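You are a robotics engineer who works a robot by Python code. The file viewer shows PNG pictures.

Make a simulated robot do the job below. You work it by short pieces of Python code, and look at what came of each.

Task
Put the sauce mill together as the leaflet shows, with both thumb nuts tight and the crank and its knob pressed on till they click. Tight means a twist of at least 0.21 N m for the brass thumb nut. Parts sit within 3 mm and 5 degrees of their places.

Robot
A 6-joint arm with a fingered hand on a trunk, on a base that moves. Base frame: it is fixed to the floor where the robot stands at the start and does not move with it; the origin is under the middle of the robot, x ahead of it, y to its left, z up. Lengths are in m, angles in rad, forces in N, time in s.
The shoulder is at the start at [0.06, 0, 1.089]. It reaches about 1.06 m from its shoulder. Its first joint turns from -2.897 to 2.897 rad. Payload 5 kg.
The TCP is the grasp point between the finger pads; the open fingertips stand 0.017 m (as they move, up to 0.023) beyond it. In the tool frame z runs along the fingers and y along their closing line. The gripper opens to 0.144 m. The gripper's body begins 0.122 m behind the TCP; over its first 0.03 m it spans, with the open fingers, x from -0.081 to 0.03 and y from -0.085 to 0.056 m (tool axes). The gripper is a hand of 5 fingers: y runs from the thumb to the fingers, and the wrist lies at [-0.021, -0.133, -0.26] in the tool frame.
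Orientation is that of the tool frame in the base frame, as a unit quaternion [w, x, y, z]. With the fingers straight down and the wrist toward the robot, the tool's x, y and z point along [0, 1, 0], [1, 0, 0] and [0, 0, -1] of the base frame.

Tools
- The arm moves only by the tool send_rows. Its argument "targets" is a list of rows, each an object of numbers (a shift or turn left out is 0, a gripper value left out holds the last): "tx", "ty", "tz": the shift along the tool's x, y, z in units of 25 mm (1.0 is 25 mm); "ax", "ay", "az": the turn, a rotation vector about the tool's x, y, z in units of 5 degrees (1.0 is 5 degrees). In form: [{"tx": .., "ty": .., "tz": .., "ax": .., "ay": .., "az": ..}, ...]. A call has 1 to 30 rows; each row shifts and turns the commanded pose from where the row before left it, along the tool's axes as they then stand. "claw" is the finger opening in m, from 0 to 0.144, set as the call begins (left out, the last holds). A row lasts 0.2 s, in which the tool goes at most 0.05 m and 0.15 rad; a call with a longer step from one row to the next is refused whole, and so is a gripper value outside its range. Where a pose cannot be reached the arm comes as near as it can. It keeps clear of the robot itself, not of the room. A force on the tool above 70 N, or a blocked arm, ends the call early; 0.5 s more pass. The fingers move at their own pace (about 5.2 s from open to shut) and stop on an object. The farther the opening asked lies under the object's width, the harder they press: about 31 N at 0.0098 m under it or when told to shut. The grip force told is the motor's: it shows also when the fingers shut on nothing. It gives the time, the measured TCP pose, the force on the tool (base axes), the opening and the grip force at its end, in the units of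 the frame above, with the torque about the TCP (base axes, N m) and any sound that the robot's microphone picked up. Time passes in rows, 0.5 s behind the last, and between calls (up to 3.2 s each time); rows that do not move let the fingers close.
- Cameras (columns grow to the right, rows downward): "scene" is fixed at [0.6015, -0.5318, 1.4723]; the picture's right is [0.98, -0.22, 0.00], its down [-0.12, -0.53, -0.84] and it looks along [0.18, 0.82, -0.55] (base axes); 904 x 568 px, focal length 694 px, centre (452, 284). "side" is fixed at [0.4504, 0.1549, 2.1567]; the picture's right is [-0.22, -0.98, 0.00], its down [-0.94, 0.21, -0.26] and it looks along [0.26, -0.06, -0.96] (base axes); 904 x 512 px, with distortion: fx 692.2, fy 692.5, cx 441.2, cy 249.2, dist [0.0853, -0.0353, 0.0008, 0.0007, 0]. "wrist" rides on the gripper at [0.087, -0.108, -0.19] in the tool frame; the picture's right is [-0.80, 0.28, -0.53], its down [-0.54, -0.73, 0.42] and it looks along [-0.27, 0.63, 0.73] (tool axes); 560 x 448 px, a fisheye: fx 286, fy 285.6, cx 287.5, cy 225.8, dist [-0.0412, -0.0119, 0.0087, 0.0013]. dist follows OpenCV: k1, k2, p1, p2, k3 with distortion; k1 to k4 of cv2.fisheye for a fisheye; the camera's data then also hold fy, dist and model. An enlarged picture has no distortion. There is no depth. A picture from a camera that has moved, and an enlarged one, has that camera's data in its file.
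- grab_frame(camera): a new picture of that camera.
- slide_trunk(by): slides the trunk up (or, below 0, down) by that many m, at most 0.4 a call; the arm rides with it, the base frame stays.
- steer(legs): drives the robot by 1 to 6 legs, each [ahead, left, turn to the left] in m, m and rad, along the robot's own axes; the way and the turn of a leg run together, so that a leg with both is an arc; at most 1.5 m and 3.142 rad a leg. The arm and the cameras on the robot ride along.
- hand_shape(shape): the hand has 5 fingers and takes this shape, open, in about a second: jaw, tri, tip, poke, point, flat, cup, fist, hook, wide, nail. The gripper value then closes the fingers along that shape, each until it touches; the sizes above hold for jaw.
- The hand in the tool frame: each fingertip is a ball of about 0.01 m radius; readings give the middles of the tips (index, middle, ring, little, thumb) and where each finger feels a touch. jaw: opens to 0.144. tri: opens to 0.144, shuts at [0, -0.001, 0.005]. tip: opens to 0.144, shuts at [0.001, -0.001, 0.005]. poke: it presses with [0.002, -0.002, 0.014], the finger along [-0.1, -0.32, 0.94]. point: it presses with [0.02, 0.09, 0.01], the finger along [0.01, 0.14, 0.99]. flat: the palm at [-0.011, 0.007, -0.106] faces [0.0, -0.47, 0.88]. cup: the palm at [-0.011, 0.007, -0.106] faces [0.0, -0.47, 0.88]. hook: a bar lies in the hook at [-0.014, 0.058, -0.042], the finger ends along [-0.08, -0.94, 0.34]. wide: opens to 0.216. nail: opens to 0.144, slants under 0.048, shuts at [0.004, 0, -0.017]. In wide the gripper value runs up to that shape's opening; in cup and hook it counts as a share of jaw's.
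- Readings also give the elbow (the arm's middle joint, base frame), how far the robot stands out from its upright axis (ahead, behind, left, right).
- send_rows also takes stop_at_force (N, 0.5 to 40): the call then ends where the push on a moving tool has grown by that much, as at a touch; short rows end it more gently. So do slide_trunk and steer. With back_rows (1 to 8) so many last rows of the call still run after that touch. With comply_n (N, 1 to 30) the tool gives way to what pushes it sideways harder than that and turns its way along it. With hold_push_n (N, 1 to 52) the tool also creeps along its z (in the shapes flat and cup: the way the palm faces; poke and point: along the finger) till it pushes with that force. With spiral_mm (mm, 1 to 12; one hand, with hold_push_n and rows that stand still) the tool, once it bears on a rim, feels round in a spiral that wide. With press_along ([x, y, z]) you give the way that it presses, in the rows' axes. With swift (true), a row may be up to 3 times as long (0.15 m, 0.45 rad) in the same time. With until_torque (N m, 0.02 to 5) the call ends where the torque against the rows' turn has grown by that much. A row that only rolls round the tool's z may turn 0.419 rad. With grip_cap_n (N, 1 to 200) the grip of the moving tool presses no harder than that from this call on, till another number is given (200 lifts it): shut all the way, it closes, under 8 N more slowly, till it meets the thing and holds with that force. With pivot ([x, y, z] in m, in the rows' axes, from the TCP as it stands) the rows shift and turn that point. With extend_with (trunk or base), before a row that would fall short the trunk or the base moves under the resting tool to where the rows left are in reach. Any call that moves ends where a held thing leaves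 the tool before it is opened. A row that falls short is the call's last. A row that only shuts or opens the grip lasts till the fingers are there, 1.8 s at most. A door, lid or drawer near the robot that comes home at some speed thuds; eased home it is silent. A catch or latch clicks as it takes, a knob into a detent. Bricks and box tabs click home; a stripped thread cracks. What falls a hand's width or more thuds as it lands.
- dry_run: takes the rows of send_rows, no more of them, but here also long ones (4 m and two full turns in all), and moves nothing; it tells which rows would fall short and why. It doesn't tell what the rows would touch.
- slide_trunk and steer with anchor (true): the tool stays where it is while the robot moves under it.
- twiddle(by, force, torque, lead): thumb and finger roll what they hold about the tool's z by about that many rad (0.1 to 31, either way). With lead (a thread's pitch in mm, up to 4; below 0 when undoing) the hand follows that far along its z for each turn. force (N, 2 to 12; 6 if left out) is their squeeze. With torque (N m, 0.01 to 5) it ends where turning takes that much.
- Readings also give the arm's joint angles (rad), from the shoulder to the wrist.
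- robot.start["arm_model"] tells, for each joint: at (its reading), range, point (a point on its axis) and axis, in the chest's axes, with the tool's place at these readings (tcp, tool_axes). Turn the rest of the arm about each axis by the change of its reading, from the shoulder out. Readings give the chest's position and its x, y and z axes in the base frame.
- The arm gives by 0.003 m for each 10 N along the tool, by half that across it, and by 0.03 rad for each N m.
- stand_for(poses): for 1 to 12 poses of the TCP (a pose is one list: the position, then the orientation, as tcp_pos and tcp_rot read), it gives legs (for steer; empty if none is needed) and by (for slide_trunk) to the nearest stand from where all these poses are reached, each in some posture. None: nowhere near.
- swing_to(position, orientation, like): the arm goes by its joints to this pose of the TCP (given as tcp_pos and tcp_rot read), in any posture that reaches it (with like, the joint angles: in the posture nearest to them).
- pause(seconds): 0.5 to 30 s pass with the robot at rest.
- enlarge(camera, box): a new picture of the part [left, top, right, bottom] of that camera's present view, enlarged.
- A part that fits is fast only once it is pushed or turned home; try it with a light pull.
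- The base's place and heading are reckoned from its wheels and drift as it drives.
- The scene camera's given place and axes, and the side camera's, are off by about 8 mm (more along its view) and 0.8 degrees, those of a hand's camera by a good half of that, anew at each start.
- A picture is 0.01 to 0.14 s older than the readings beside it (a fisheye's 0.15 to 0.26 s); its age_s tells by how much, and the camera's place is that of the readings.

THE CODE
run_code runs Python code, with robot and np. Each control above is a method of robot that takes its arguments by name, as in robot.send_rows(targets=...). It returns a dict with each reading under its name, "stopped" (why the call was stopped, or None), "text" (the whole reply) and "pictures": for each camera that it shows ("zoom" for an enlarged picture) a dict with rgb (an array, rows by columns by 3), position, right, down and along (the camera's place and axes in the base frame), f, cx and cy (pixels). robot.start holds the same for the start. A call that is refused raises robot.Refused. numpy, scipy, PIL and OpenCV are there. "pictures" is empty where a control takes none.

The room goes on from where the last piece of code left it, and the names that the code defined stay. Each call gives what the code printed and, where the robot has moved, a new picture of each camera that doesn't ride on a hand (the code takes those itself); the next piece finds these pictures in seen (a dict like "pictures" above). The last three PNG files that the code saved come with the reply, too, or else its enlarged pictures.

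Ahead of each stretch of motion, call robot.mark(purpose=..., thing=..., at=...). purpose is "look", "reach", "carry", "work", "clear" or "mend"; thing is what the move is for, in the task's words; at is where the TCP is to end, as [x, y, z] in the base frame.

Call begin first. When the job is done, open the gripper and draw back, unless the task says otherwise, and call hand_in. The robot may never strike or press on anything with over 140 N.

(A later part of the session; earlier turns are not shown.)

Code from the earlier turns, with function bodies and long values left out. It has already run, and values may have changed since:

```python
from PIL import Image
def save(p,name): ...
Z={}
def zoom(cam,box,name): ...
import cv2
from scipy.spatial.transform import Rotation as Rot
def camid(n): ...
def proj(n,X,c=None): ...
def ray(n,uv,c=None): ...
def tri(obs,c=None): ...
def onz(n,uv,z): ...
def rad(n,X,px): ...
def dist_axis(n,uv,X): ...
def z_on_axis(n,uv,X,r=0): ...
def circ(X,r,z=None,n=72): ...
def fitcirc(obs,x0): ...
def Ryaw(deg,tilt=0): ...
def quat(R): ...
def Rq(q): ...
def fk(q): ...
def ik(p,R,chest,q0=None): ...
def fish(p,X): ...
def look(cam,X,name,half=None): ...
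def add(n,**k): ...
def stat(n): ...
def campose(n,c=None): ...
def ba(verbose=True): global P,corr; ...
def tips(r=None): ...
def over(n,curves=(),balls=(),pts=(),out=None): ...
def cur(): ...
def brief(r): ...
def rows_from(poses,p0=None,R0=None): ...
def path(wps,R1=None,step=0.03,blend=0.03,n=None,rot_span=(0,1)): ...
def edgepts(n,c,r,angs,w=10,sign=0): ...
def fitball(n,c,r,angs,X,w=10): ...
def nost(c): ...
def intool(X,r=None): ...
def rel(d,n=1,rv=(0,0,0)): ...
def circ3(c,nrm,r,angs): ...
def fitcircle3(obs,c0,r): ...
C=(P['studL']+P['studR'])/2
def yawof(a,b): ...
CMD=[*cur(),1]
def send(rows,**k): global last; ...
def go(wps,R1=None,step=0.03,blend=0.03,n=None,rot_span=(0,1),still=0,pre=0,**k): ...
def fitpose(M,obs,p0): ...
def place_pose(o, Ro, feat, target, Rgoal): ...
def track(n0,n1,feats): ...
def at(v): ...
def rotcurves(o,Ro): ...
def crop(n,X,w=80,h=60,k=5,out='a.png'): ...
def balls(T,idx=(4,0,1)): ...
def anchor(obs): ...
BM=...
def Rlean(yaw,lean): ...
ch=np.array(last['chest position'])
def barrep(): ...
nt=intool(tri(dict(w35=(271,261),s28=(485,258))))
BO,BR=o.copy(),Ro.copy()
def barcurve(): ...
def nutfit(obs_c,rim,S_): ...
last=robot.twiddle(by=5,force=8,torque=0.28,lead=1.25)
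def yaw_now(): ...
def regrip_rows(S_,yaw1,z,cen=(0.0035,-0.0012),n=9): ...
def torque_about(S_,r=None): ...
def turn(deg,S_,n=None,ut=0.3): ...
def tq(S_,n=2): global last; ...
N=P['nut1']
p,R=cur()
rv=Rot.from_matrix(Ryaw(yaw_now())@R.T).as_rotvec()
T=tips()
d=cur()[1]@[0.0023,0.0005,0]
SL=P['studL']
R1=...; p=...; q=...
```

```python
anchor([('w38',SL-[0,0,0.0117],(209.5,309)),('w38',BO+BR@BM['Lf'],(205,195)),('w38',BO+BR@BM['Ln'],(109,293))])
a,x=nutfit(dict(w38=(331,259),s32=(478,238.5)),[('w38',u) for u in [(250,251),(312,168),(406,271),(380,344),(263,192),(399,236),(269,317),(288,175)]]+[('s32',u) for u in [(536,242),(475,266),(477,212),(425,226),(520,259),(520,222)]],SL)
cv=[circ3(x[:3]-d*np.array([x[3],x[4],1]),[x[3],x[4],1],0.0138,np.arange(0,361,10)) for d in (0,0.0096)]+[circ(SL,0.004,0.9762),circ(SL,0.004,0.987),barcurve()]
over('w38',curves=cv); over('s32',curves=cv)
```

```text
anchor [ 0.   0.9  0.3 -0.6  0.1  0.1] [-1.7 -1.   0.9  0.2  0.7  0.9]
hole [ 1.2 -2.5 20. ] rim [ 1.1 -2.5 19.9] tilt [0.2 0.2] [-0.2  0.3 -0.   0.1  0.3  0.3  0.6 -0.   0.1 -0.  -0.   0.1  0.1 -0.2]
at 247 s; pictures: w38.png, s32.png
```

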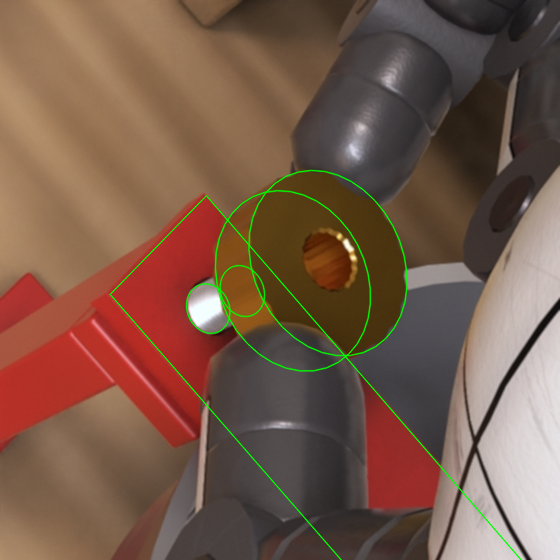

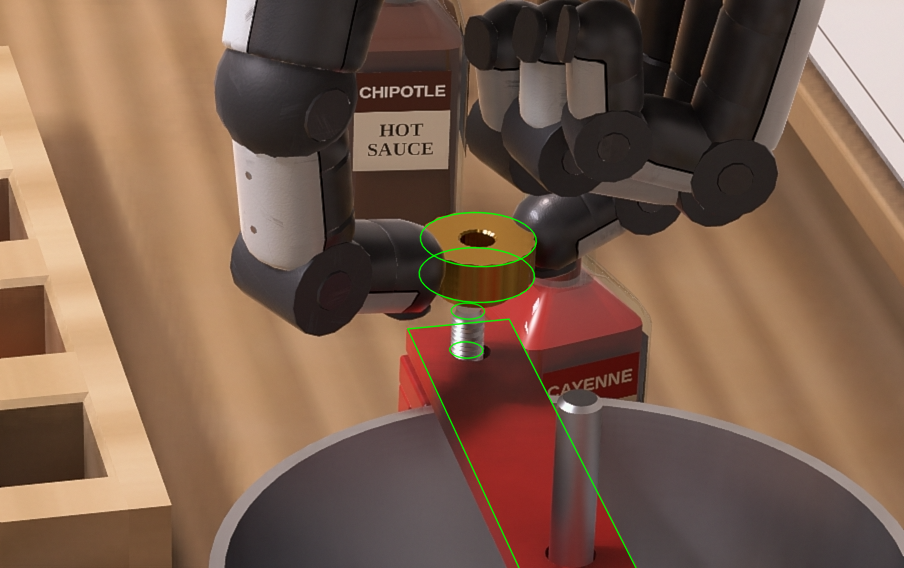

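```python
z0=cur()[0][2]
send(rel([-0.0011,0.0025,-0.003],2)+rel([0,0,-0.013],14),stop_at_force=3)
print(z0-cur()[0][2]); X=SL+[0,0,0.008]
def nutlook(S_):
    look('wrist',S_+[0,0,0.008],'w39',50); over('w39',pts=[S_])
    look('scene',S_+[0,0,0.008],'s33'); over('s33',pts=[S_+[0,0,d] for d in (0,0.005,0.01,0.015)]); crop('s33',S_+[0,0,0.0],90,80,4)
nutlook(SL)
```

```text
t: 249.9 | tcp_pos: [0.8744, 0.3047, 0.9756] | tcp_rot: [-0.003, 0.596, 0.803, -0.002] | ft_force: [0.8, -1.7, -1.5] | moment: [0.03, 0.0, 0.02] | grip_width: 0.0212 | grip_force: 3.4 | touch: [[0.0035, 0.0117, -0.015], -, -, -, [0.004, -0.0154, -0.0188]] | joint angles: [-0.284, 0.34, 0.0, 1.377, -0.229, 0.911, -0.258] | joints allow a turn about the tool's z of: [1.571, -1.396] | stopped in row 14: the force on the tool changed by as much as was asked; the commanded pose now lies on the row's line, as far along as the tool got | tips [0.0039, 0.0199, -0.0149] [0.0028, -0.0244, -0.0185] | stopped: stopped in row 14: the force on the tool changed by as much as was asked; the commanded pose now lies on the row's line, as far along as the tool got
0.013599999999999945
crop origin 383 215 pt [473.39273534 295.4302448 ]
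at 250 s; pictures: scene, side, w39.png, s33.png, a.png
```

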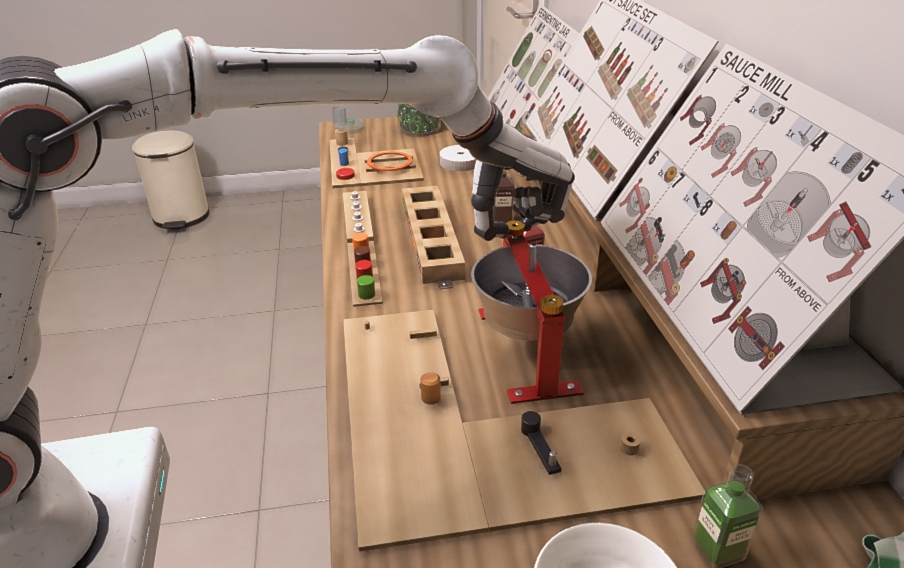

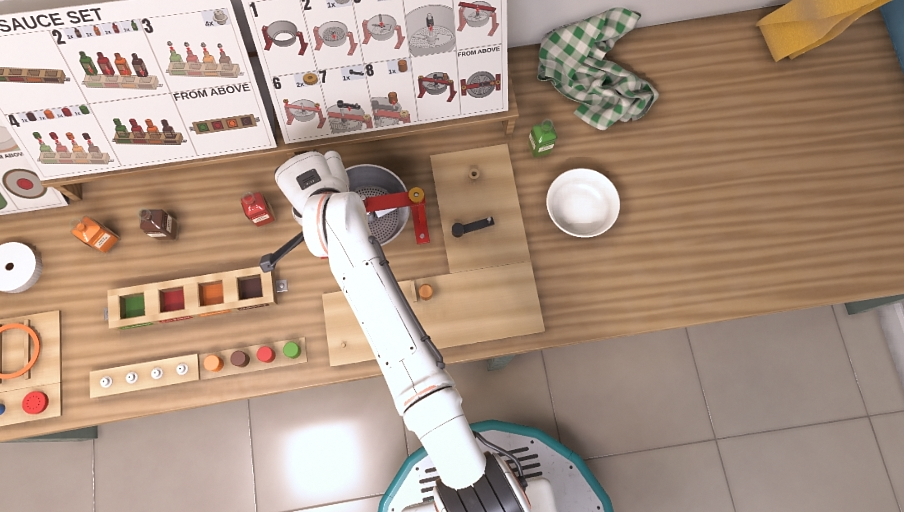

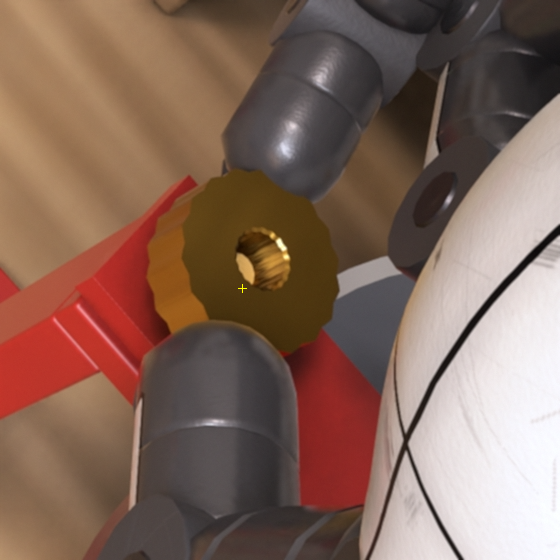

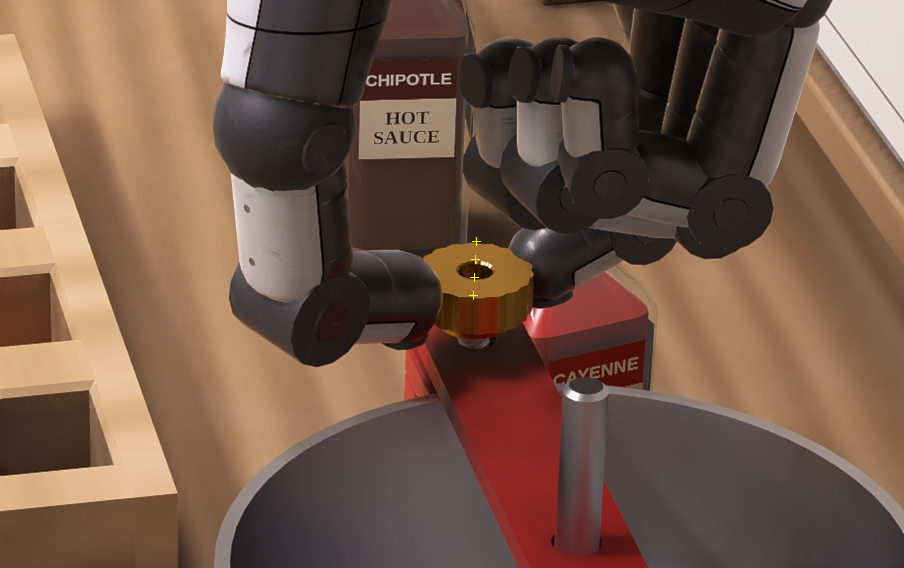

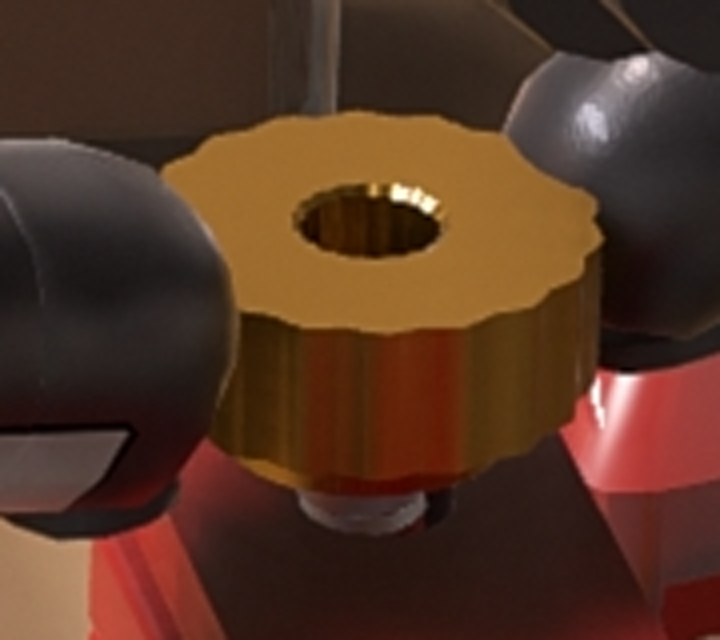

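```python
robot.mark(purpose='work',thing='thumb nut',at=list(cur()[0]-[0,0,0.004]))
last=robot.twiddle(by=17.5,force=8,torque=0.1,lead=1.3); print(last['text']); CMD[:]=[*cur(),1]
nutlook(SL); print(intool(SL))
```

```text
t: 309.2
tcp_pos: [0.8747, 0.3033, 0.9728]
tcp_rot: [-0.002, 0.596, 0.803, -0.003]
ft_force: [0.5, 0.3, 0.6]
moment: [0.0, 0.03, 0.0]
grip_width: 0.0277
grip_force: 0.1
shape: nail
fingertips: [[0.0104, 0.0247, -0.0155], [-0.0117, -0.0038, -0.0657], [-0.0354, -0.0092, -0.0772], [-0.0509, -0.0106, -0.087], [-0.0032, -0.0279, -0.0178]]
joint angles: [-0.286, 0.34, 0.0, 1.388, -0.227, 0.901, -0.253]
elbow: [0.3549, 0.1316, 1.2609]
trunk travel left (down, up): [-0.349, 0.241]
robot x, y, heading: [0.149, 0.0864, 0.0]
stands out: [0.804, 0.319, 0.319, 0.319]
chest position: [0.1511, 0.0862, 0.9383]
chest axes: [[1.0, -0.0027, -0.0012], [0.0027, 1.0, -0.0009], [0.0012, 0.0009, 1.0]]
fingers rolled: 17.506
strokes: 30
crop origin 383 215 pt [473.39273534 295.4302448 ]
[ 0.00229345 -0.00150639 -0.01505353]
at 309 s; pictures: scene, side, w39.png, s33.png, a.png
```

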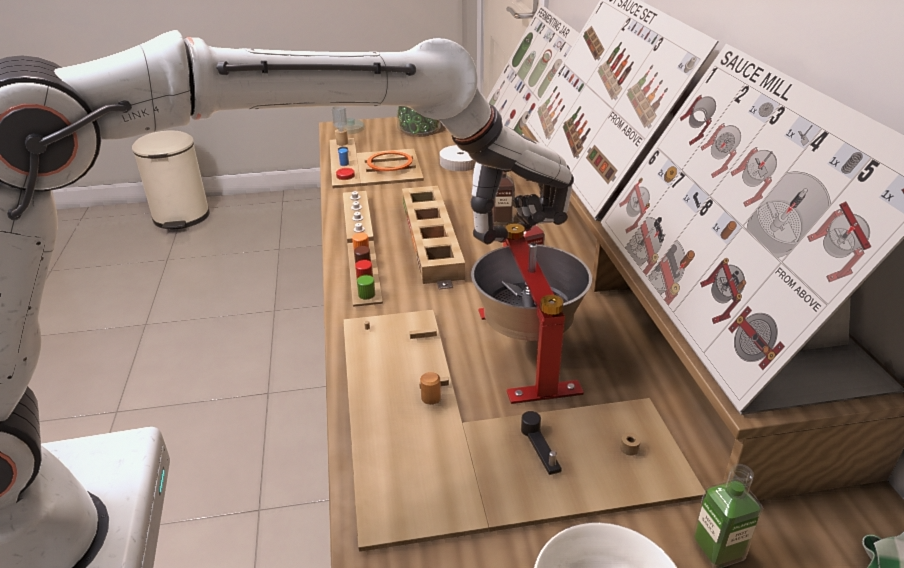

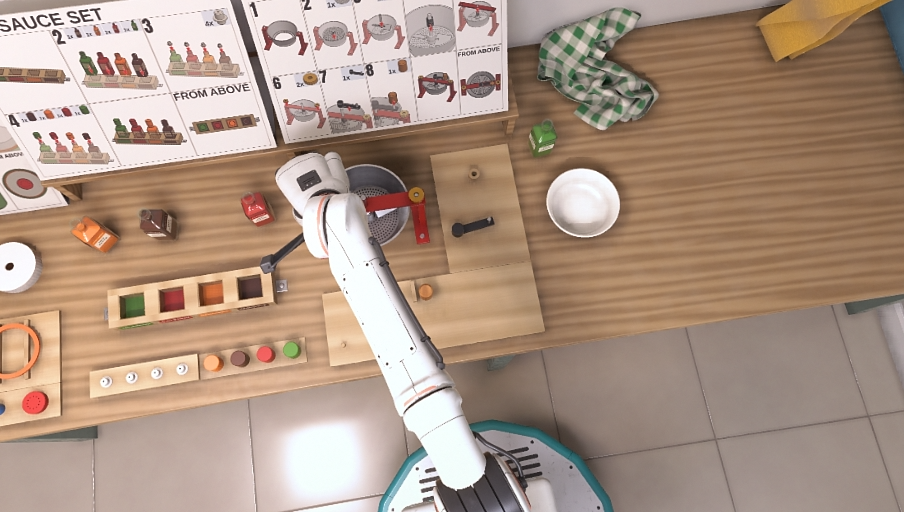

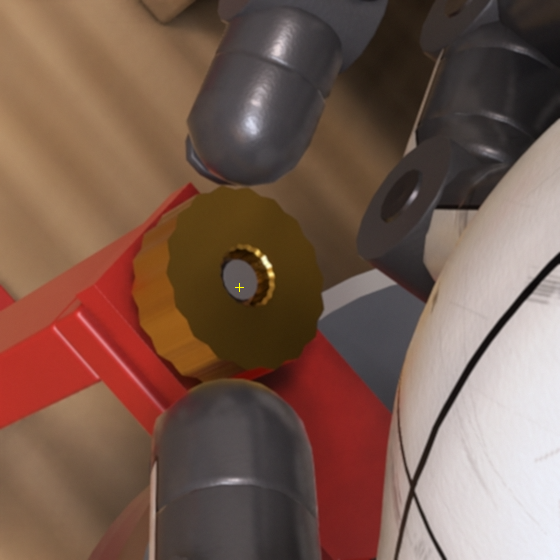

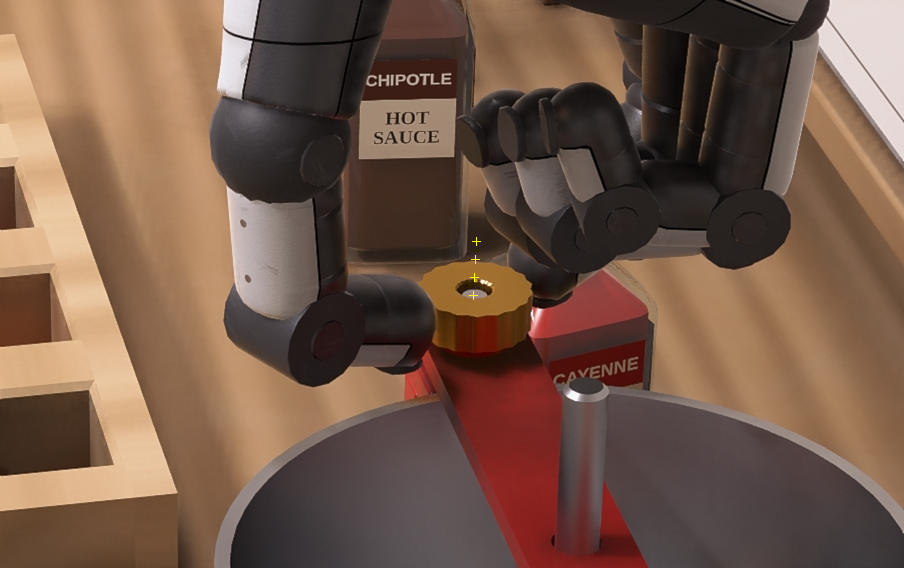

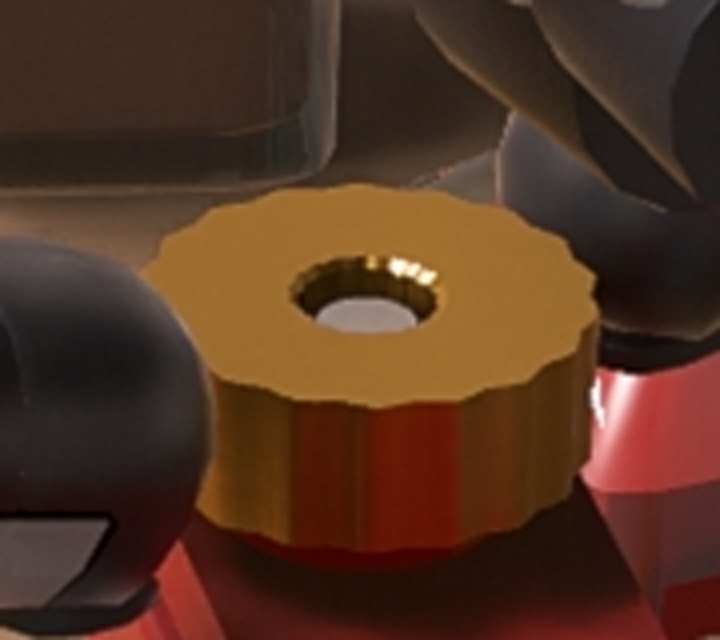

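```python
send([{}],claw=0.0,grip_cap_n=24); print(torque_about(SL))
PV=[0.0028,-0.0008,-0.016]
turn(20,SL,ut=0.28)
nutlook(SL)
```

```text
t: 310.6 | tcp_pos: [0.875, 0.3029, 0.9725] | tcp_rot: [-0.003, 0.596, 0.803, -0.002] | ft_force: [1.7, -0.8, 0.1] | mean force: [0.49, -0.57, -0.02] | moment: [-0.01, -0.01, -0.06] | grip_width: 0.0212 | grip_force: 24.3 | touch: [[0.0033, 0.0129, -0.0134], -, -, -, [0.0029, -0.0139, -0.0171]] | joint angles: [-0.284, 0.339, 0.0, 1.388, -0.225, 0.899, -0.253] | joints allow a turn about the tool's z of: [1.571, -1.396] | tips [0.0042, 0.0202, -0.0162] [0.0025, -0.0226, -0.018] | stopped: None
-0.06023731245368414
t: 313.2 | tcp_pos: [0.874, 0.3035, 0.9732] | tcp_rot: [0.0, 0.726, 0.687, 0.001] | ft_force: [0.0, -0.5, -0.1] | mean force: [0.04, -0.86, 0.1] | moment: [-0.02, -0.01, 0.09] | grip_width: 0.02 | grip_force: 23.9 | touch: [[0.0032, 0.0131, -0.0129], -, -, -, [0.0035, -0.0153, -0.0156]] | joint angles: [-0.368, 0.339, 0.0, 1.391, -0.595, 0.976, 0.314] | joints allow a turn about the tool's z of: [1.222, -1.745] | tips [0.0042, 0.0202, -0.0162] [0.0025, -0.0226, -0.018] | stopped: None
yaw -3.2 torque 0.089
crop origin 383 215 pt [473.39273534 295.4302448 ]
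at 313 s; pictures: scene, side, w39.png, s33.png, a.png
```

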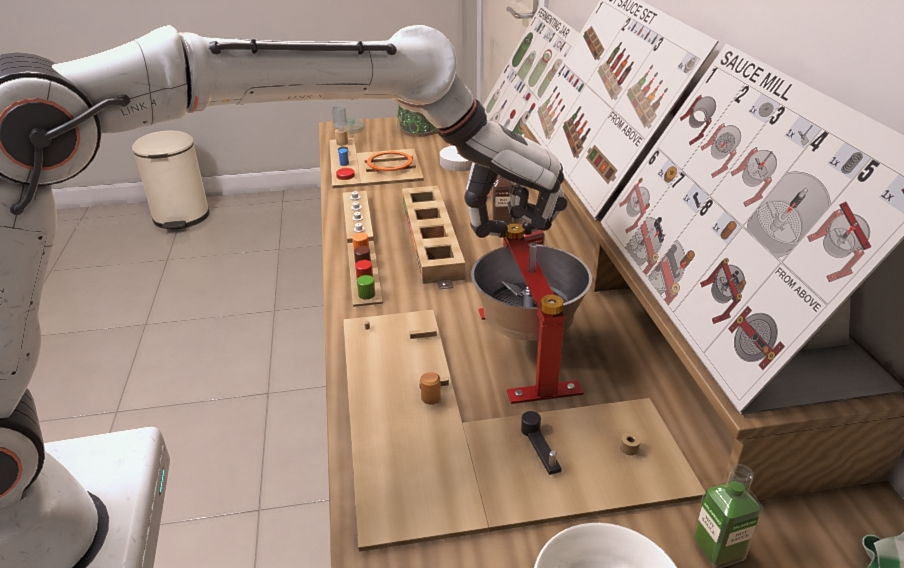

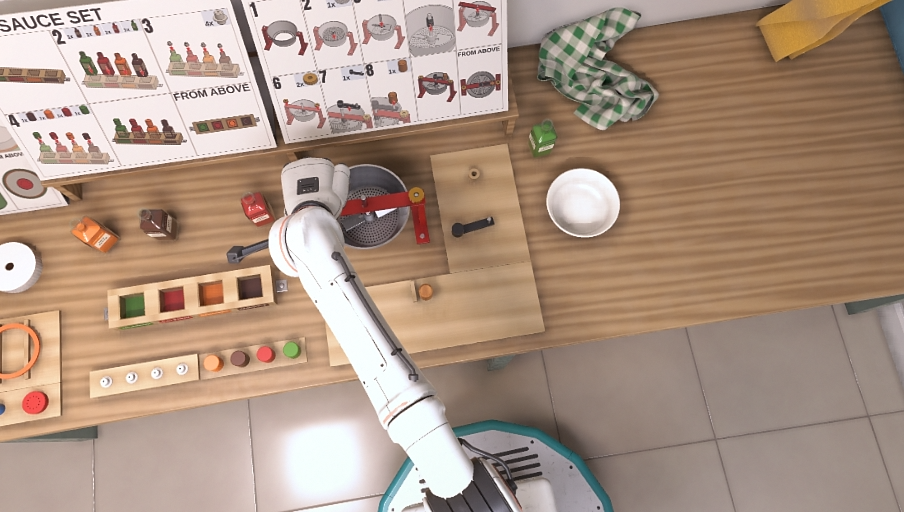

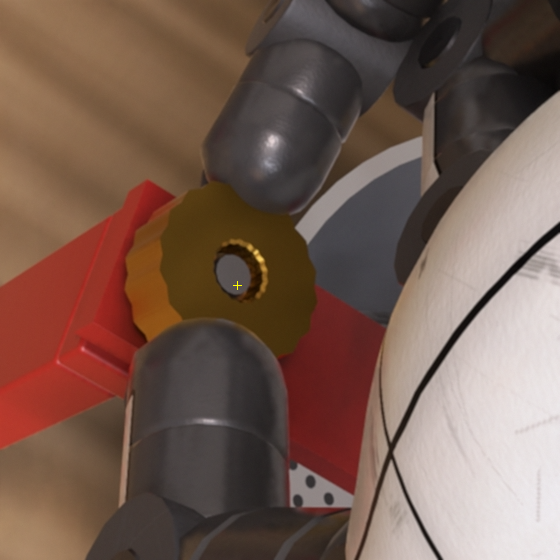

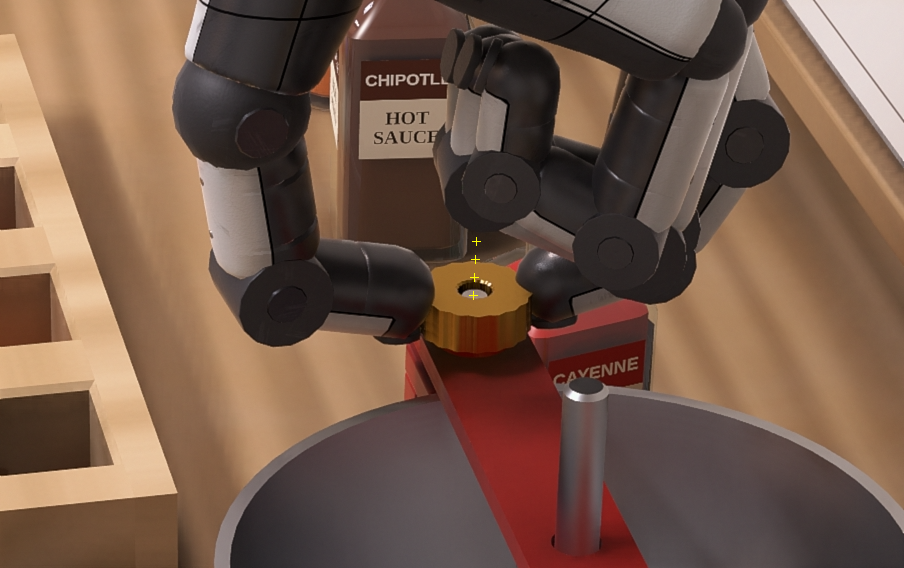

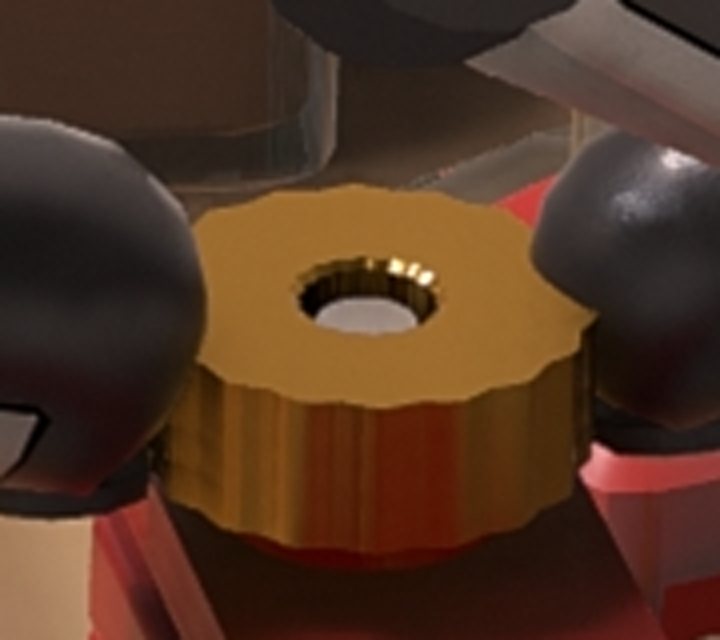

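```python
turn(22.5,SL,ut=0.2)
tq(SL)
nutlook(SL)
```

```text
t: 315.5 | tcp_pos: [0.8719, 0.3027, 0.9744] | tcp_rot: [-0.001, 0.846, 0.534, 0.0] | ft_force: [0.4, -0.5, 0.1] | mean force: [0.41, -1.23, 0.08] | moment: [0.0, -0.02, 0.12] | grip_width: 0.0201 | grip_force: 24.1 | touch: [[0.0028, 0.0133, -0.0135], -, -, -, [0.0028, -0.0143, -0.0164]] | joint angles: [-0.449, 0.41, 0.0, 1.286, -0.909, 1.26, 0.723] | joints allow a turn about the tool's z of: [0.873, -2.094] | tips [0.0042, 0.0202, -0.0162] [0.0034, -0.0224, -0.018] | stopped: None
yaw -25.5 torque 0.122
torques [0.122 0.123 0.103] [[0.0026, 0.0134, -0.0127], None, None, None, [0.0031, -0.0139, -0.0164]]
crop origin 383 215 pt [473.39273534 295.4302448 ]
at 317 s; pictures: scene, side, w39.png, s33.png, a.png
```

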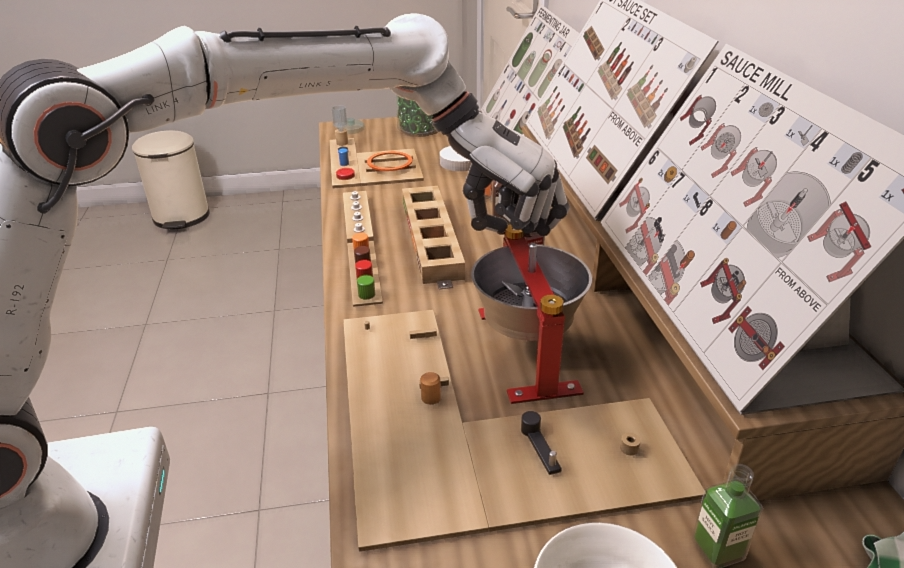

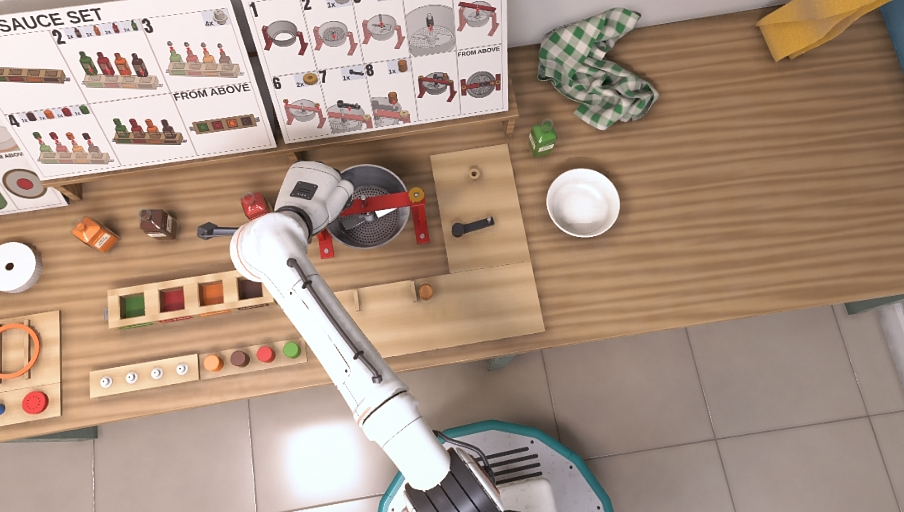

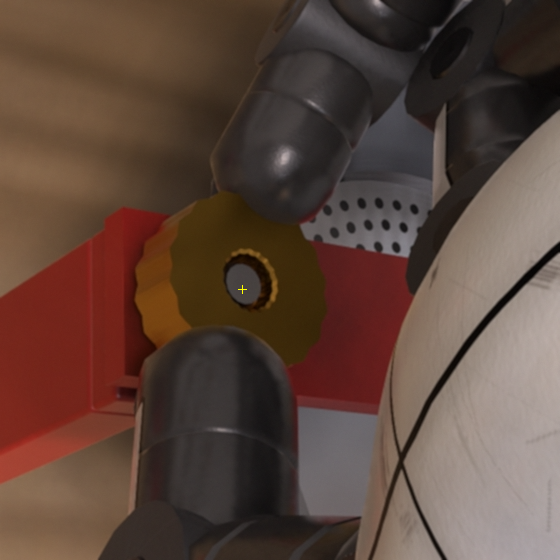

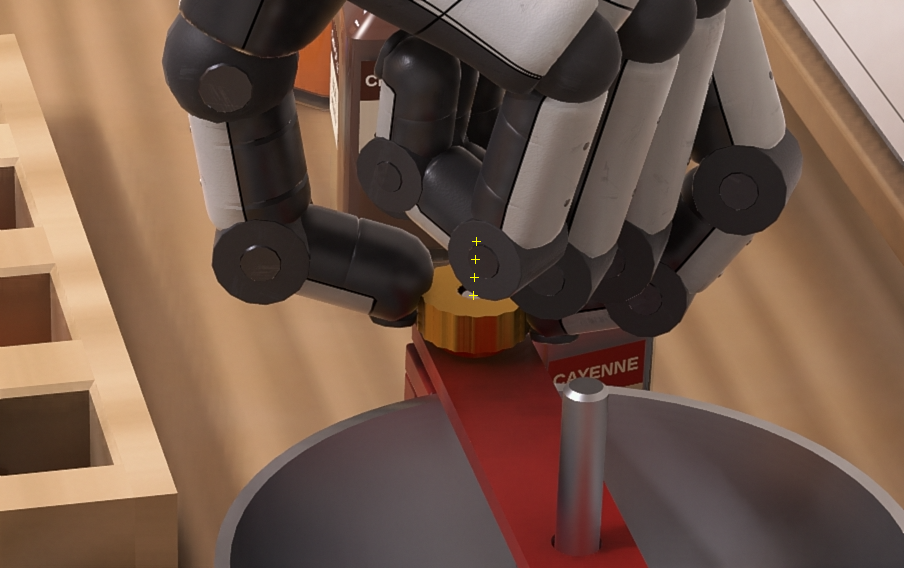

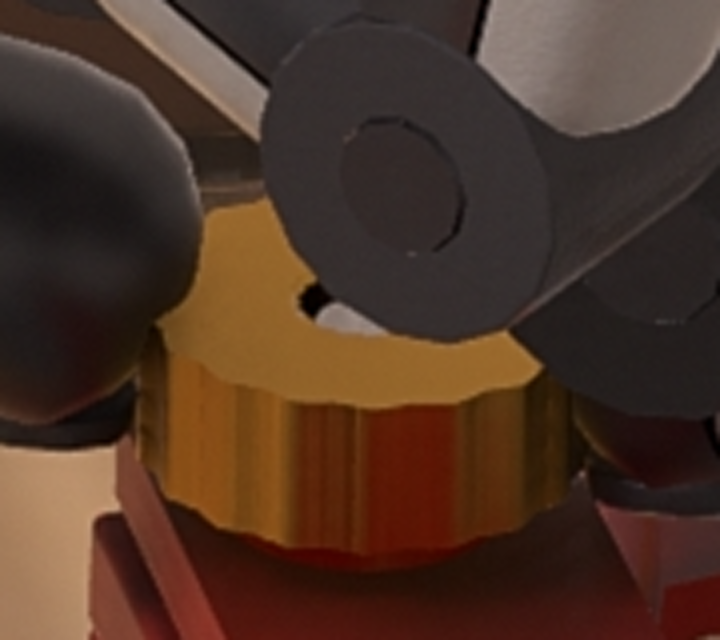

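```python
send([{}],claw=0.037)
send(regrip_rows(SL,45,0.9722,cen=(0.0025,-0.0012),n=11))
print(intool(SL)); nutlook(SL)
```

```text
t: 318.2 | tcp_pos: [0.8728, 0.3025, 0.9742] | tcp_rot: [0.0, 0.847, 0.532, 0.0] | ft_force: [-0.5, 0.0, 0.0] | mean force: [0.06, -0.28, -0.81] | moment: [0.01, 0.0, -0.03] | grip_width: 0.0376 | grip_force: 0.1 | joint angles: [-0.449, 0.412, 0.0, 1.283, -0.913, 1.265, 0.721] | joints allow a turn about the tool's z of: [0.873, -2.094] | tips [0.0029, 0.0296, -0.0163] [0.0026, -0.0296, -0.0183] | stopped: None
t: 321.8 | tcp_pos: [0.8736, 0.303, 0.9722] | tcp_rot: [0.0, 0.383, 0.924, 0.002] | ft_force: [-0.2, 0.0, 0.5] | moment: [-0.01, 0.02, 0.02] | grip_width: 0.0376 | grip_force: 0.0 | joint angles: [-0.183, 0.426, 0.0, 1.272, 0.15, 1.093, -1.073] | joints allow a turn about the tool's z of: [2.094, -0.873] | tips [0.0029, 0.0296, -0.0163] [0.002, -0.0294, -0.0182] | stopped: None
[ 0.00214528  0.00089955 -0.01565667]
crop origin 383 215 pt [473.39273534 295.4302448 ]
at 322 s; pictures: scene, side, w39.png, s33.png, a.png
```

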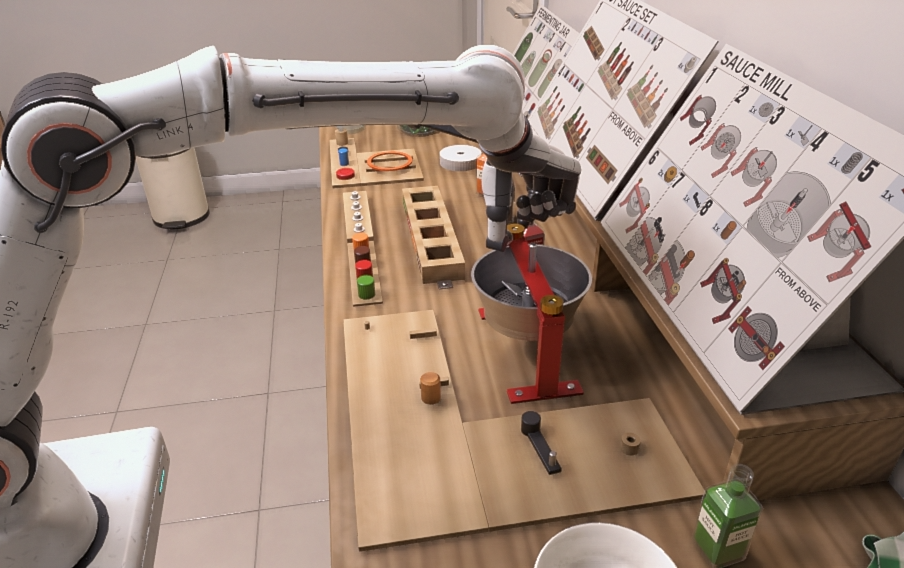

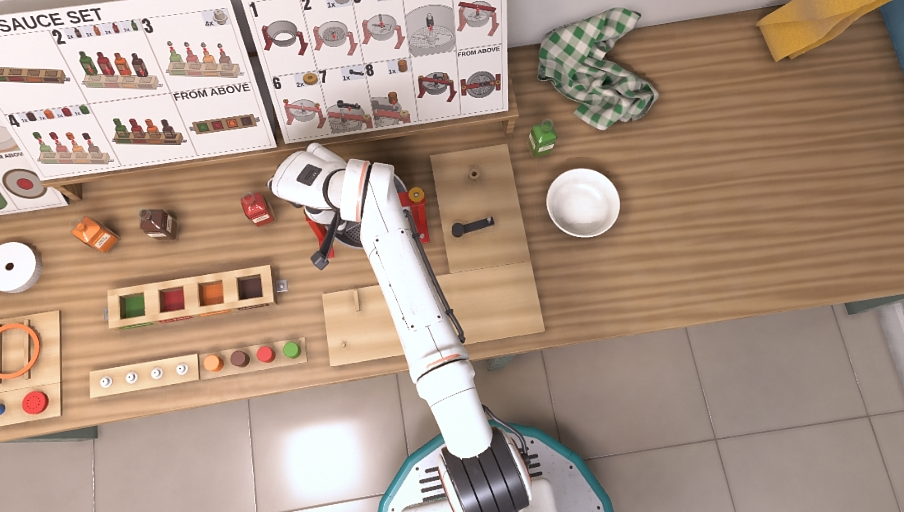

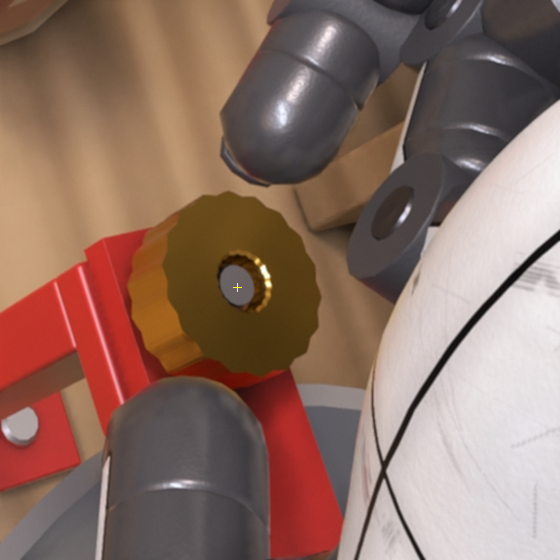

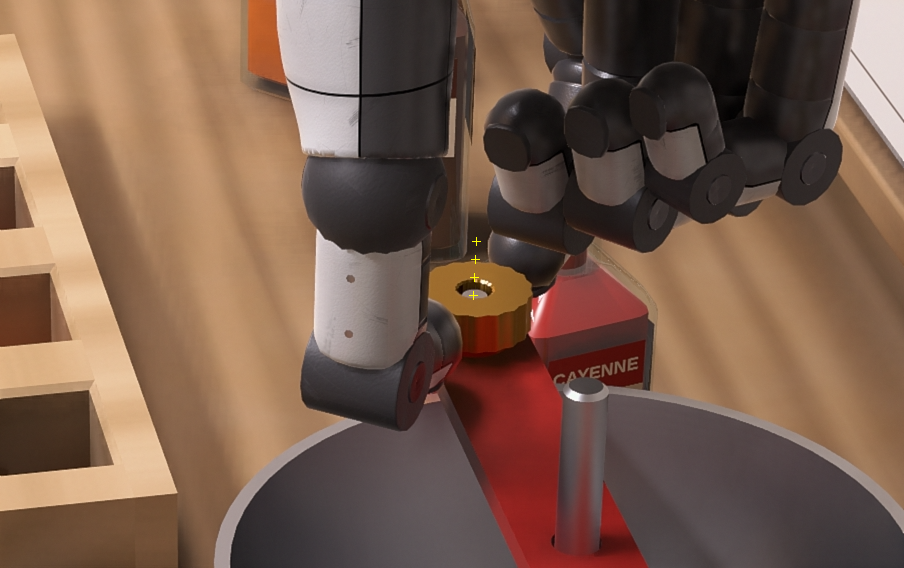

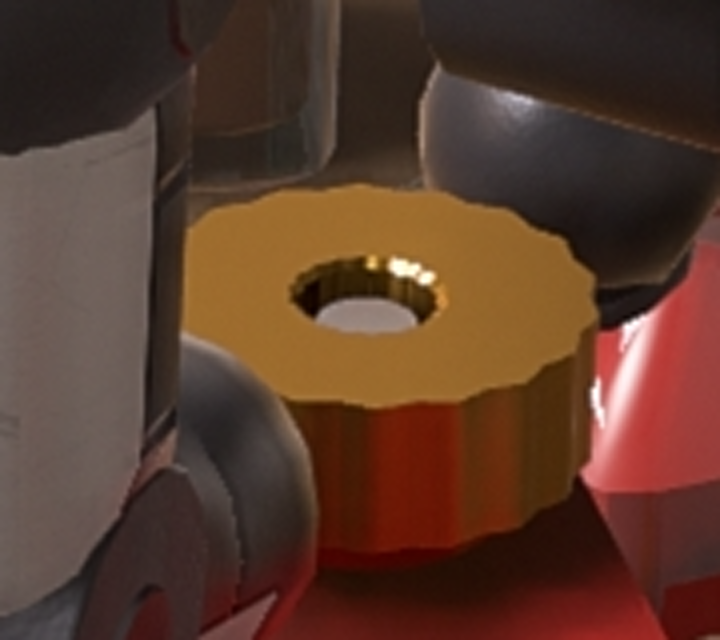

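```python
Z['s33a']=Z['s33']
d=cur()[1]@[0,-0.0015,0]
send(rel([d[0],d[1],0],1)+[{}]*4,claw=0.0,grip_cap_n=24); print(torque_about(SL))
turn(10,SL,ut=0.28); tq(SL,1)
look('scene',SL+[0,0,0.008],'s33b')
turn(20,SL,ut=0.2); tq(SL,1)
nutlook(SL)
def strip(names,S_):
    ims=[]
    for n in names:
        u=np.round(proj(n,S_)).astype(int); ims.append(cv2.resize(Z[n]['rgb'][u[1]-45:u[1]+75,u[0]-75:u[0]+75],None,fx=3,fy=3,interpolation=cv2.INTER_CUBIC))
    Image.fromarray(np.hstack(ims)).save('a.png')
strip(['s33a','s33b','s33'],SL)
```

```text
t: 323.3 | tcp_pos: [0.8743, 0.3035, 0.9701] | tcp_rot: [0.0, 0.383, 0.924, 0.002] | ft_force: [2.6, 1.4, 0.3] | mean force: [0.9, 0.57, 0.17] | moment: [0.01, 0.01, -0.06] | grip_width: 0.0228 | grip_force: 24.4 | touch: [[0.0038, 0.0135, -0.0152], -, -, -, [0.0026, -0.0142, -0.019]] | joint angles: [-0.185, 0.426, 0.0, 1.274, 0.15, 1.091, -1.072] | joints allow a turn about the tool's z of: [2.094, -0.873] | tips [0.0044, 0.02, -0.0167] [0.0033, -0.0218, -0.019] | stopped: None
-0.05764980678184913
t: 324.6 | tcp_pos: [0.8727, 0.3049, 0.971] | tcp_rot: [-0.002, 0.458, 0.889, 0.001] | ft_force: [4.9, 2.9, 0.2] | mean force: [5.48, 2.64, 0.2] | moment: [-0.03, 0.05, 0.11] | grip_width: 0.0215 | grip_force: 23.7 | touch: [[0.0026, 0.0141, -0.0161], -, -, -, [0.0007, -0.0134, -0.0186]] | joint angles: [-0.215, 0.38, 0.0, 1.337, 0.066, 0.988, -0.815] | joints allow a turn about the tool's z of: [1.92, -1.047] | tips [0.0034, 0.0212, -0.0168] [0.0007, -0.0202, -0.0189] | stopped: None
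yaw 35.5 torque 0.111
torques [0.111 0.101] [[0.0027, 0.0146, -0.0159], None, None, None, [0.0006, -0.0133, -0.0192]]
t: 327.6 | tcp_pos: [0.8727, 0.3029, 0.9716] | tcp_rot: [0.001, 0.604, 0.797, 0.003] | ft_force: [4.3, 3.6, -0.1] | mean force: [3.49, 3.56, -0.38] | moment: [0.0, 0.01, 0.25] | grip_width: 0.021 | grip_force: 24.3 | touch: [[0.0035, 0.0141, -0.0161], -, -, -, [0.0024, -0.0134, -0.0192]] | joint angles: [-0.29, 0.326, 0.0, 1.414, -0.236, 0.871, -0.209] | joints allow a turn about the tool's z of: [1.571, -1.396] | tips [0.0047, 0.0204, -0.0159] [0.003, -0.021, -0.0189] | stopped: None
yaw 15.7 torque 0.258
torques [0.258 0.266] [[0.0031, 0.0134, -0.0164], None, None, None, [0.0026, -0.0124, -0.0191]]
crop origin 383 215 pt [473.39273534 295.4302448 ]
at 328 s; pictures: scene, side, w39.png, s33.png, a.png
```

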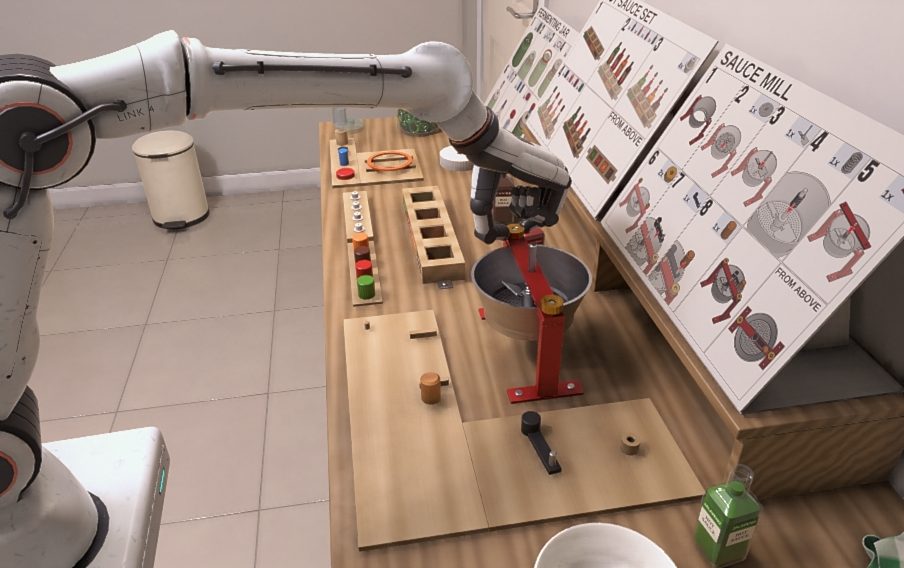

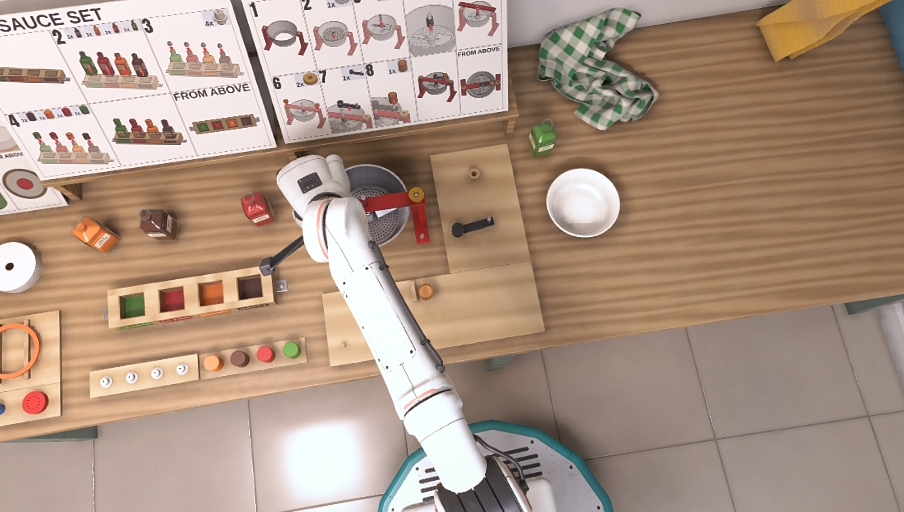

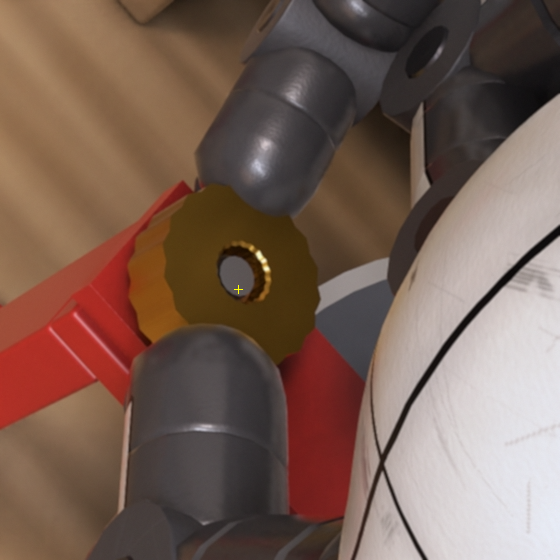

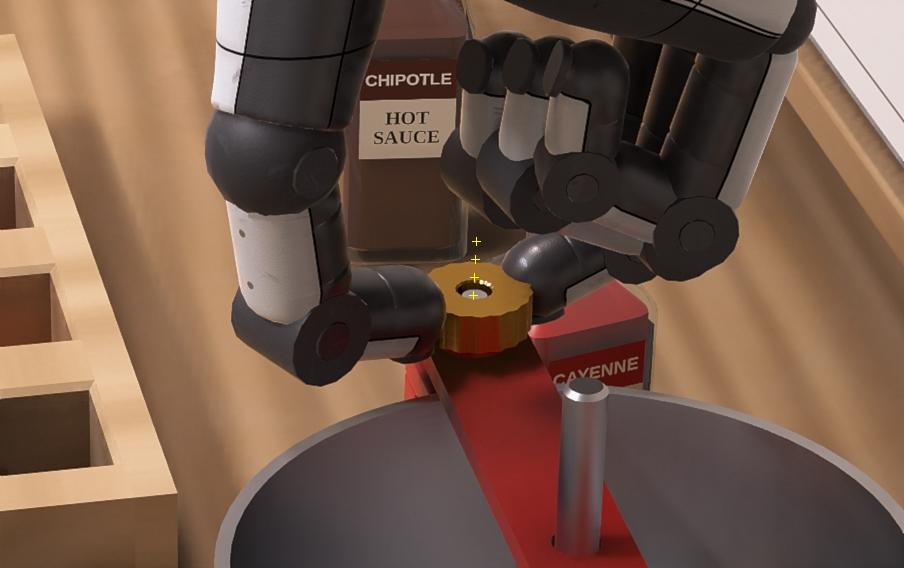

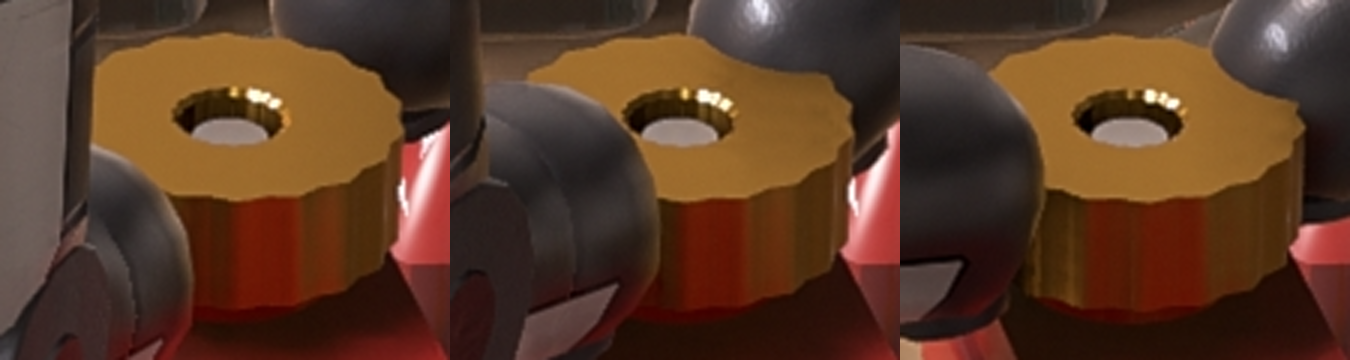

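```python
Z['s33b']=Z['s33']
turn(5,SL,ut=0.12); tq(SL,2)
nutlook(SL); strip(['s33a','s33b','s33'],SL)
```

```text
t: 329.0 | tcp_pos: [0.8727, 0.3025, 0.9716] | tcp_rot: [-0.001, 0.639, 0.769, 0.003] | ft_force: [3.9, 4.1, -0.2] | mean force: [3.43, 3.52, -0.25] | moment: [-0.05, -0.03, 0.31] | grip_width: 0.021 | grip_force: 23.7 | touch: [[0.003, 0.0136, -0.0152], -, -, -, [0.0027, -0.0136, -0.0194]] | joint angles: [-0.311, 0.323, 0.0, 1.419, -0.333, 0.878, -0.054] | joints allow a turn about the tool's z of: [1.571, -1.396] | tips [0.0047, 0.0204, -0.0159] [0.0018, -0.022, -0.0187] | stopped: None
yaw 10.5 torque 0.319
torques [0.319 0.329 0.33 ] [[0.0036, 0.0138, -0.0158], None, None, None, [0.003, -0.014, -0.0189]]
crop origin 383 215 pt [473.39273534 295.4302448 ]
at 330 s; pictures: scene, side, w39.png, s33.png, a.png
```

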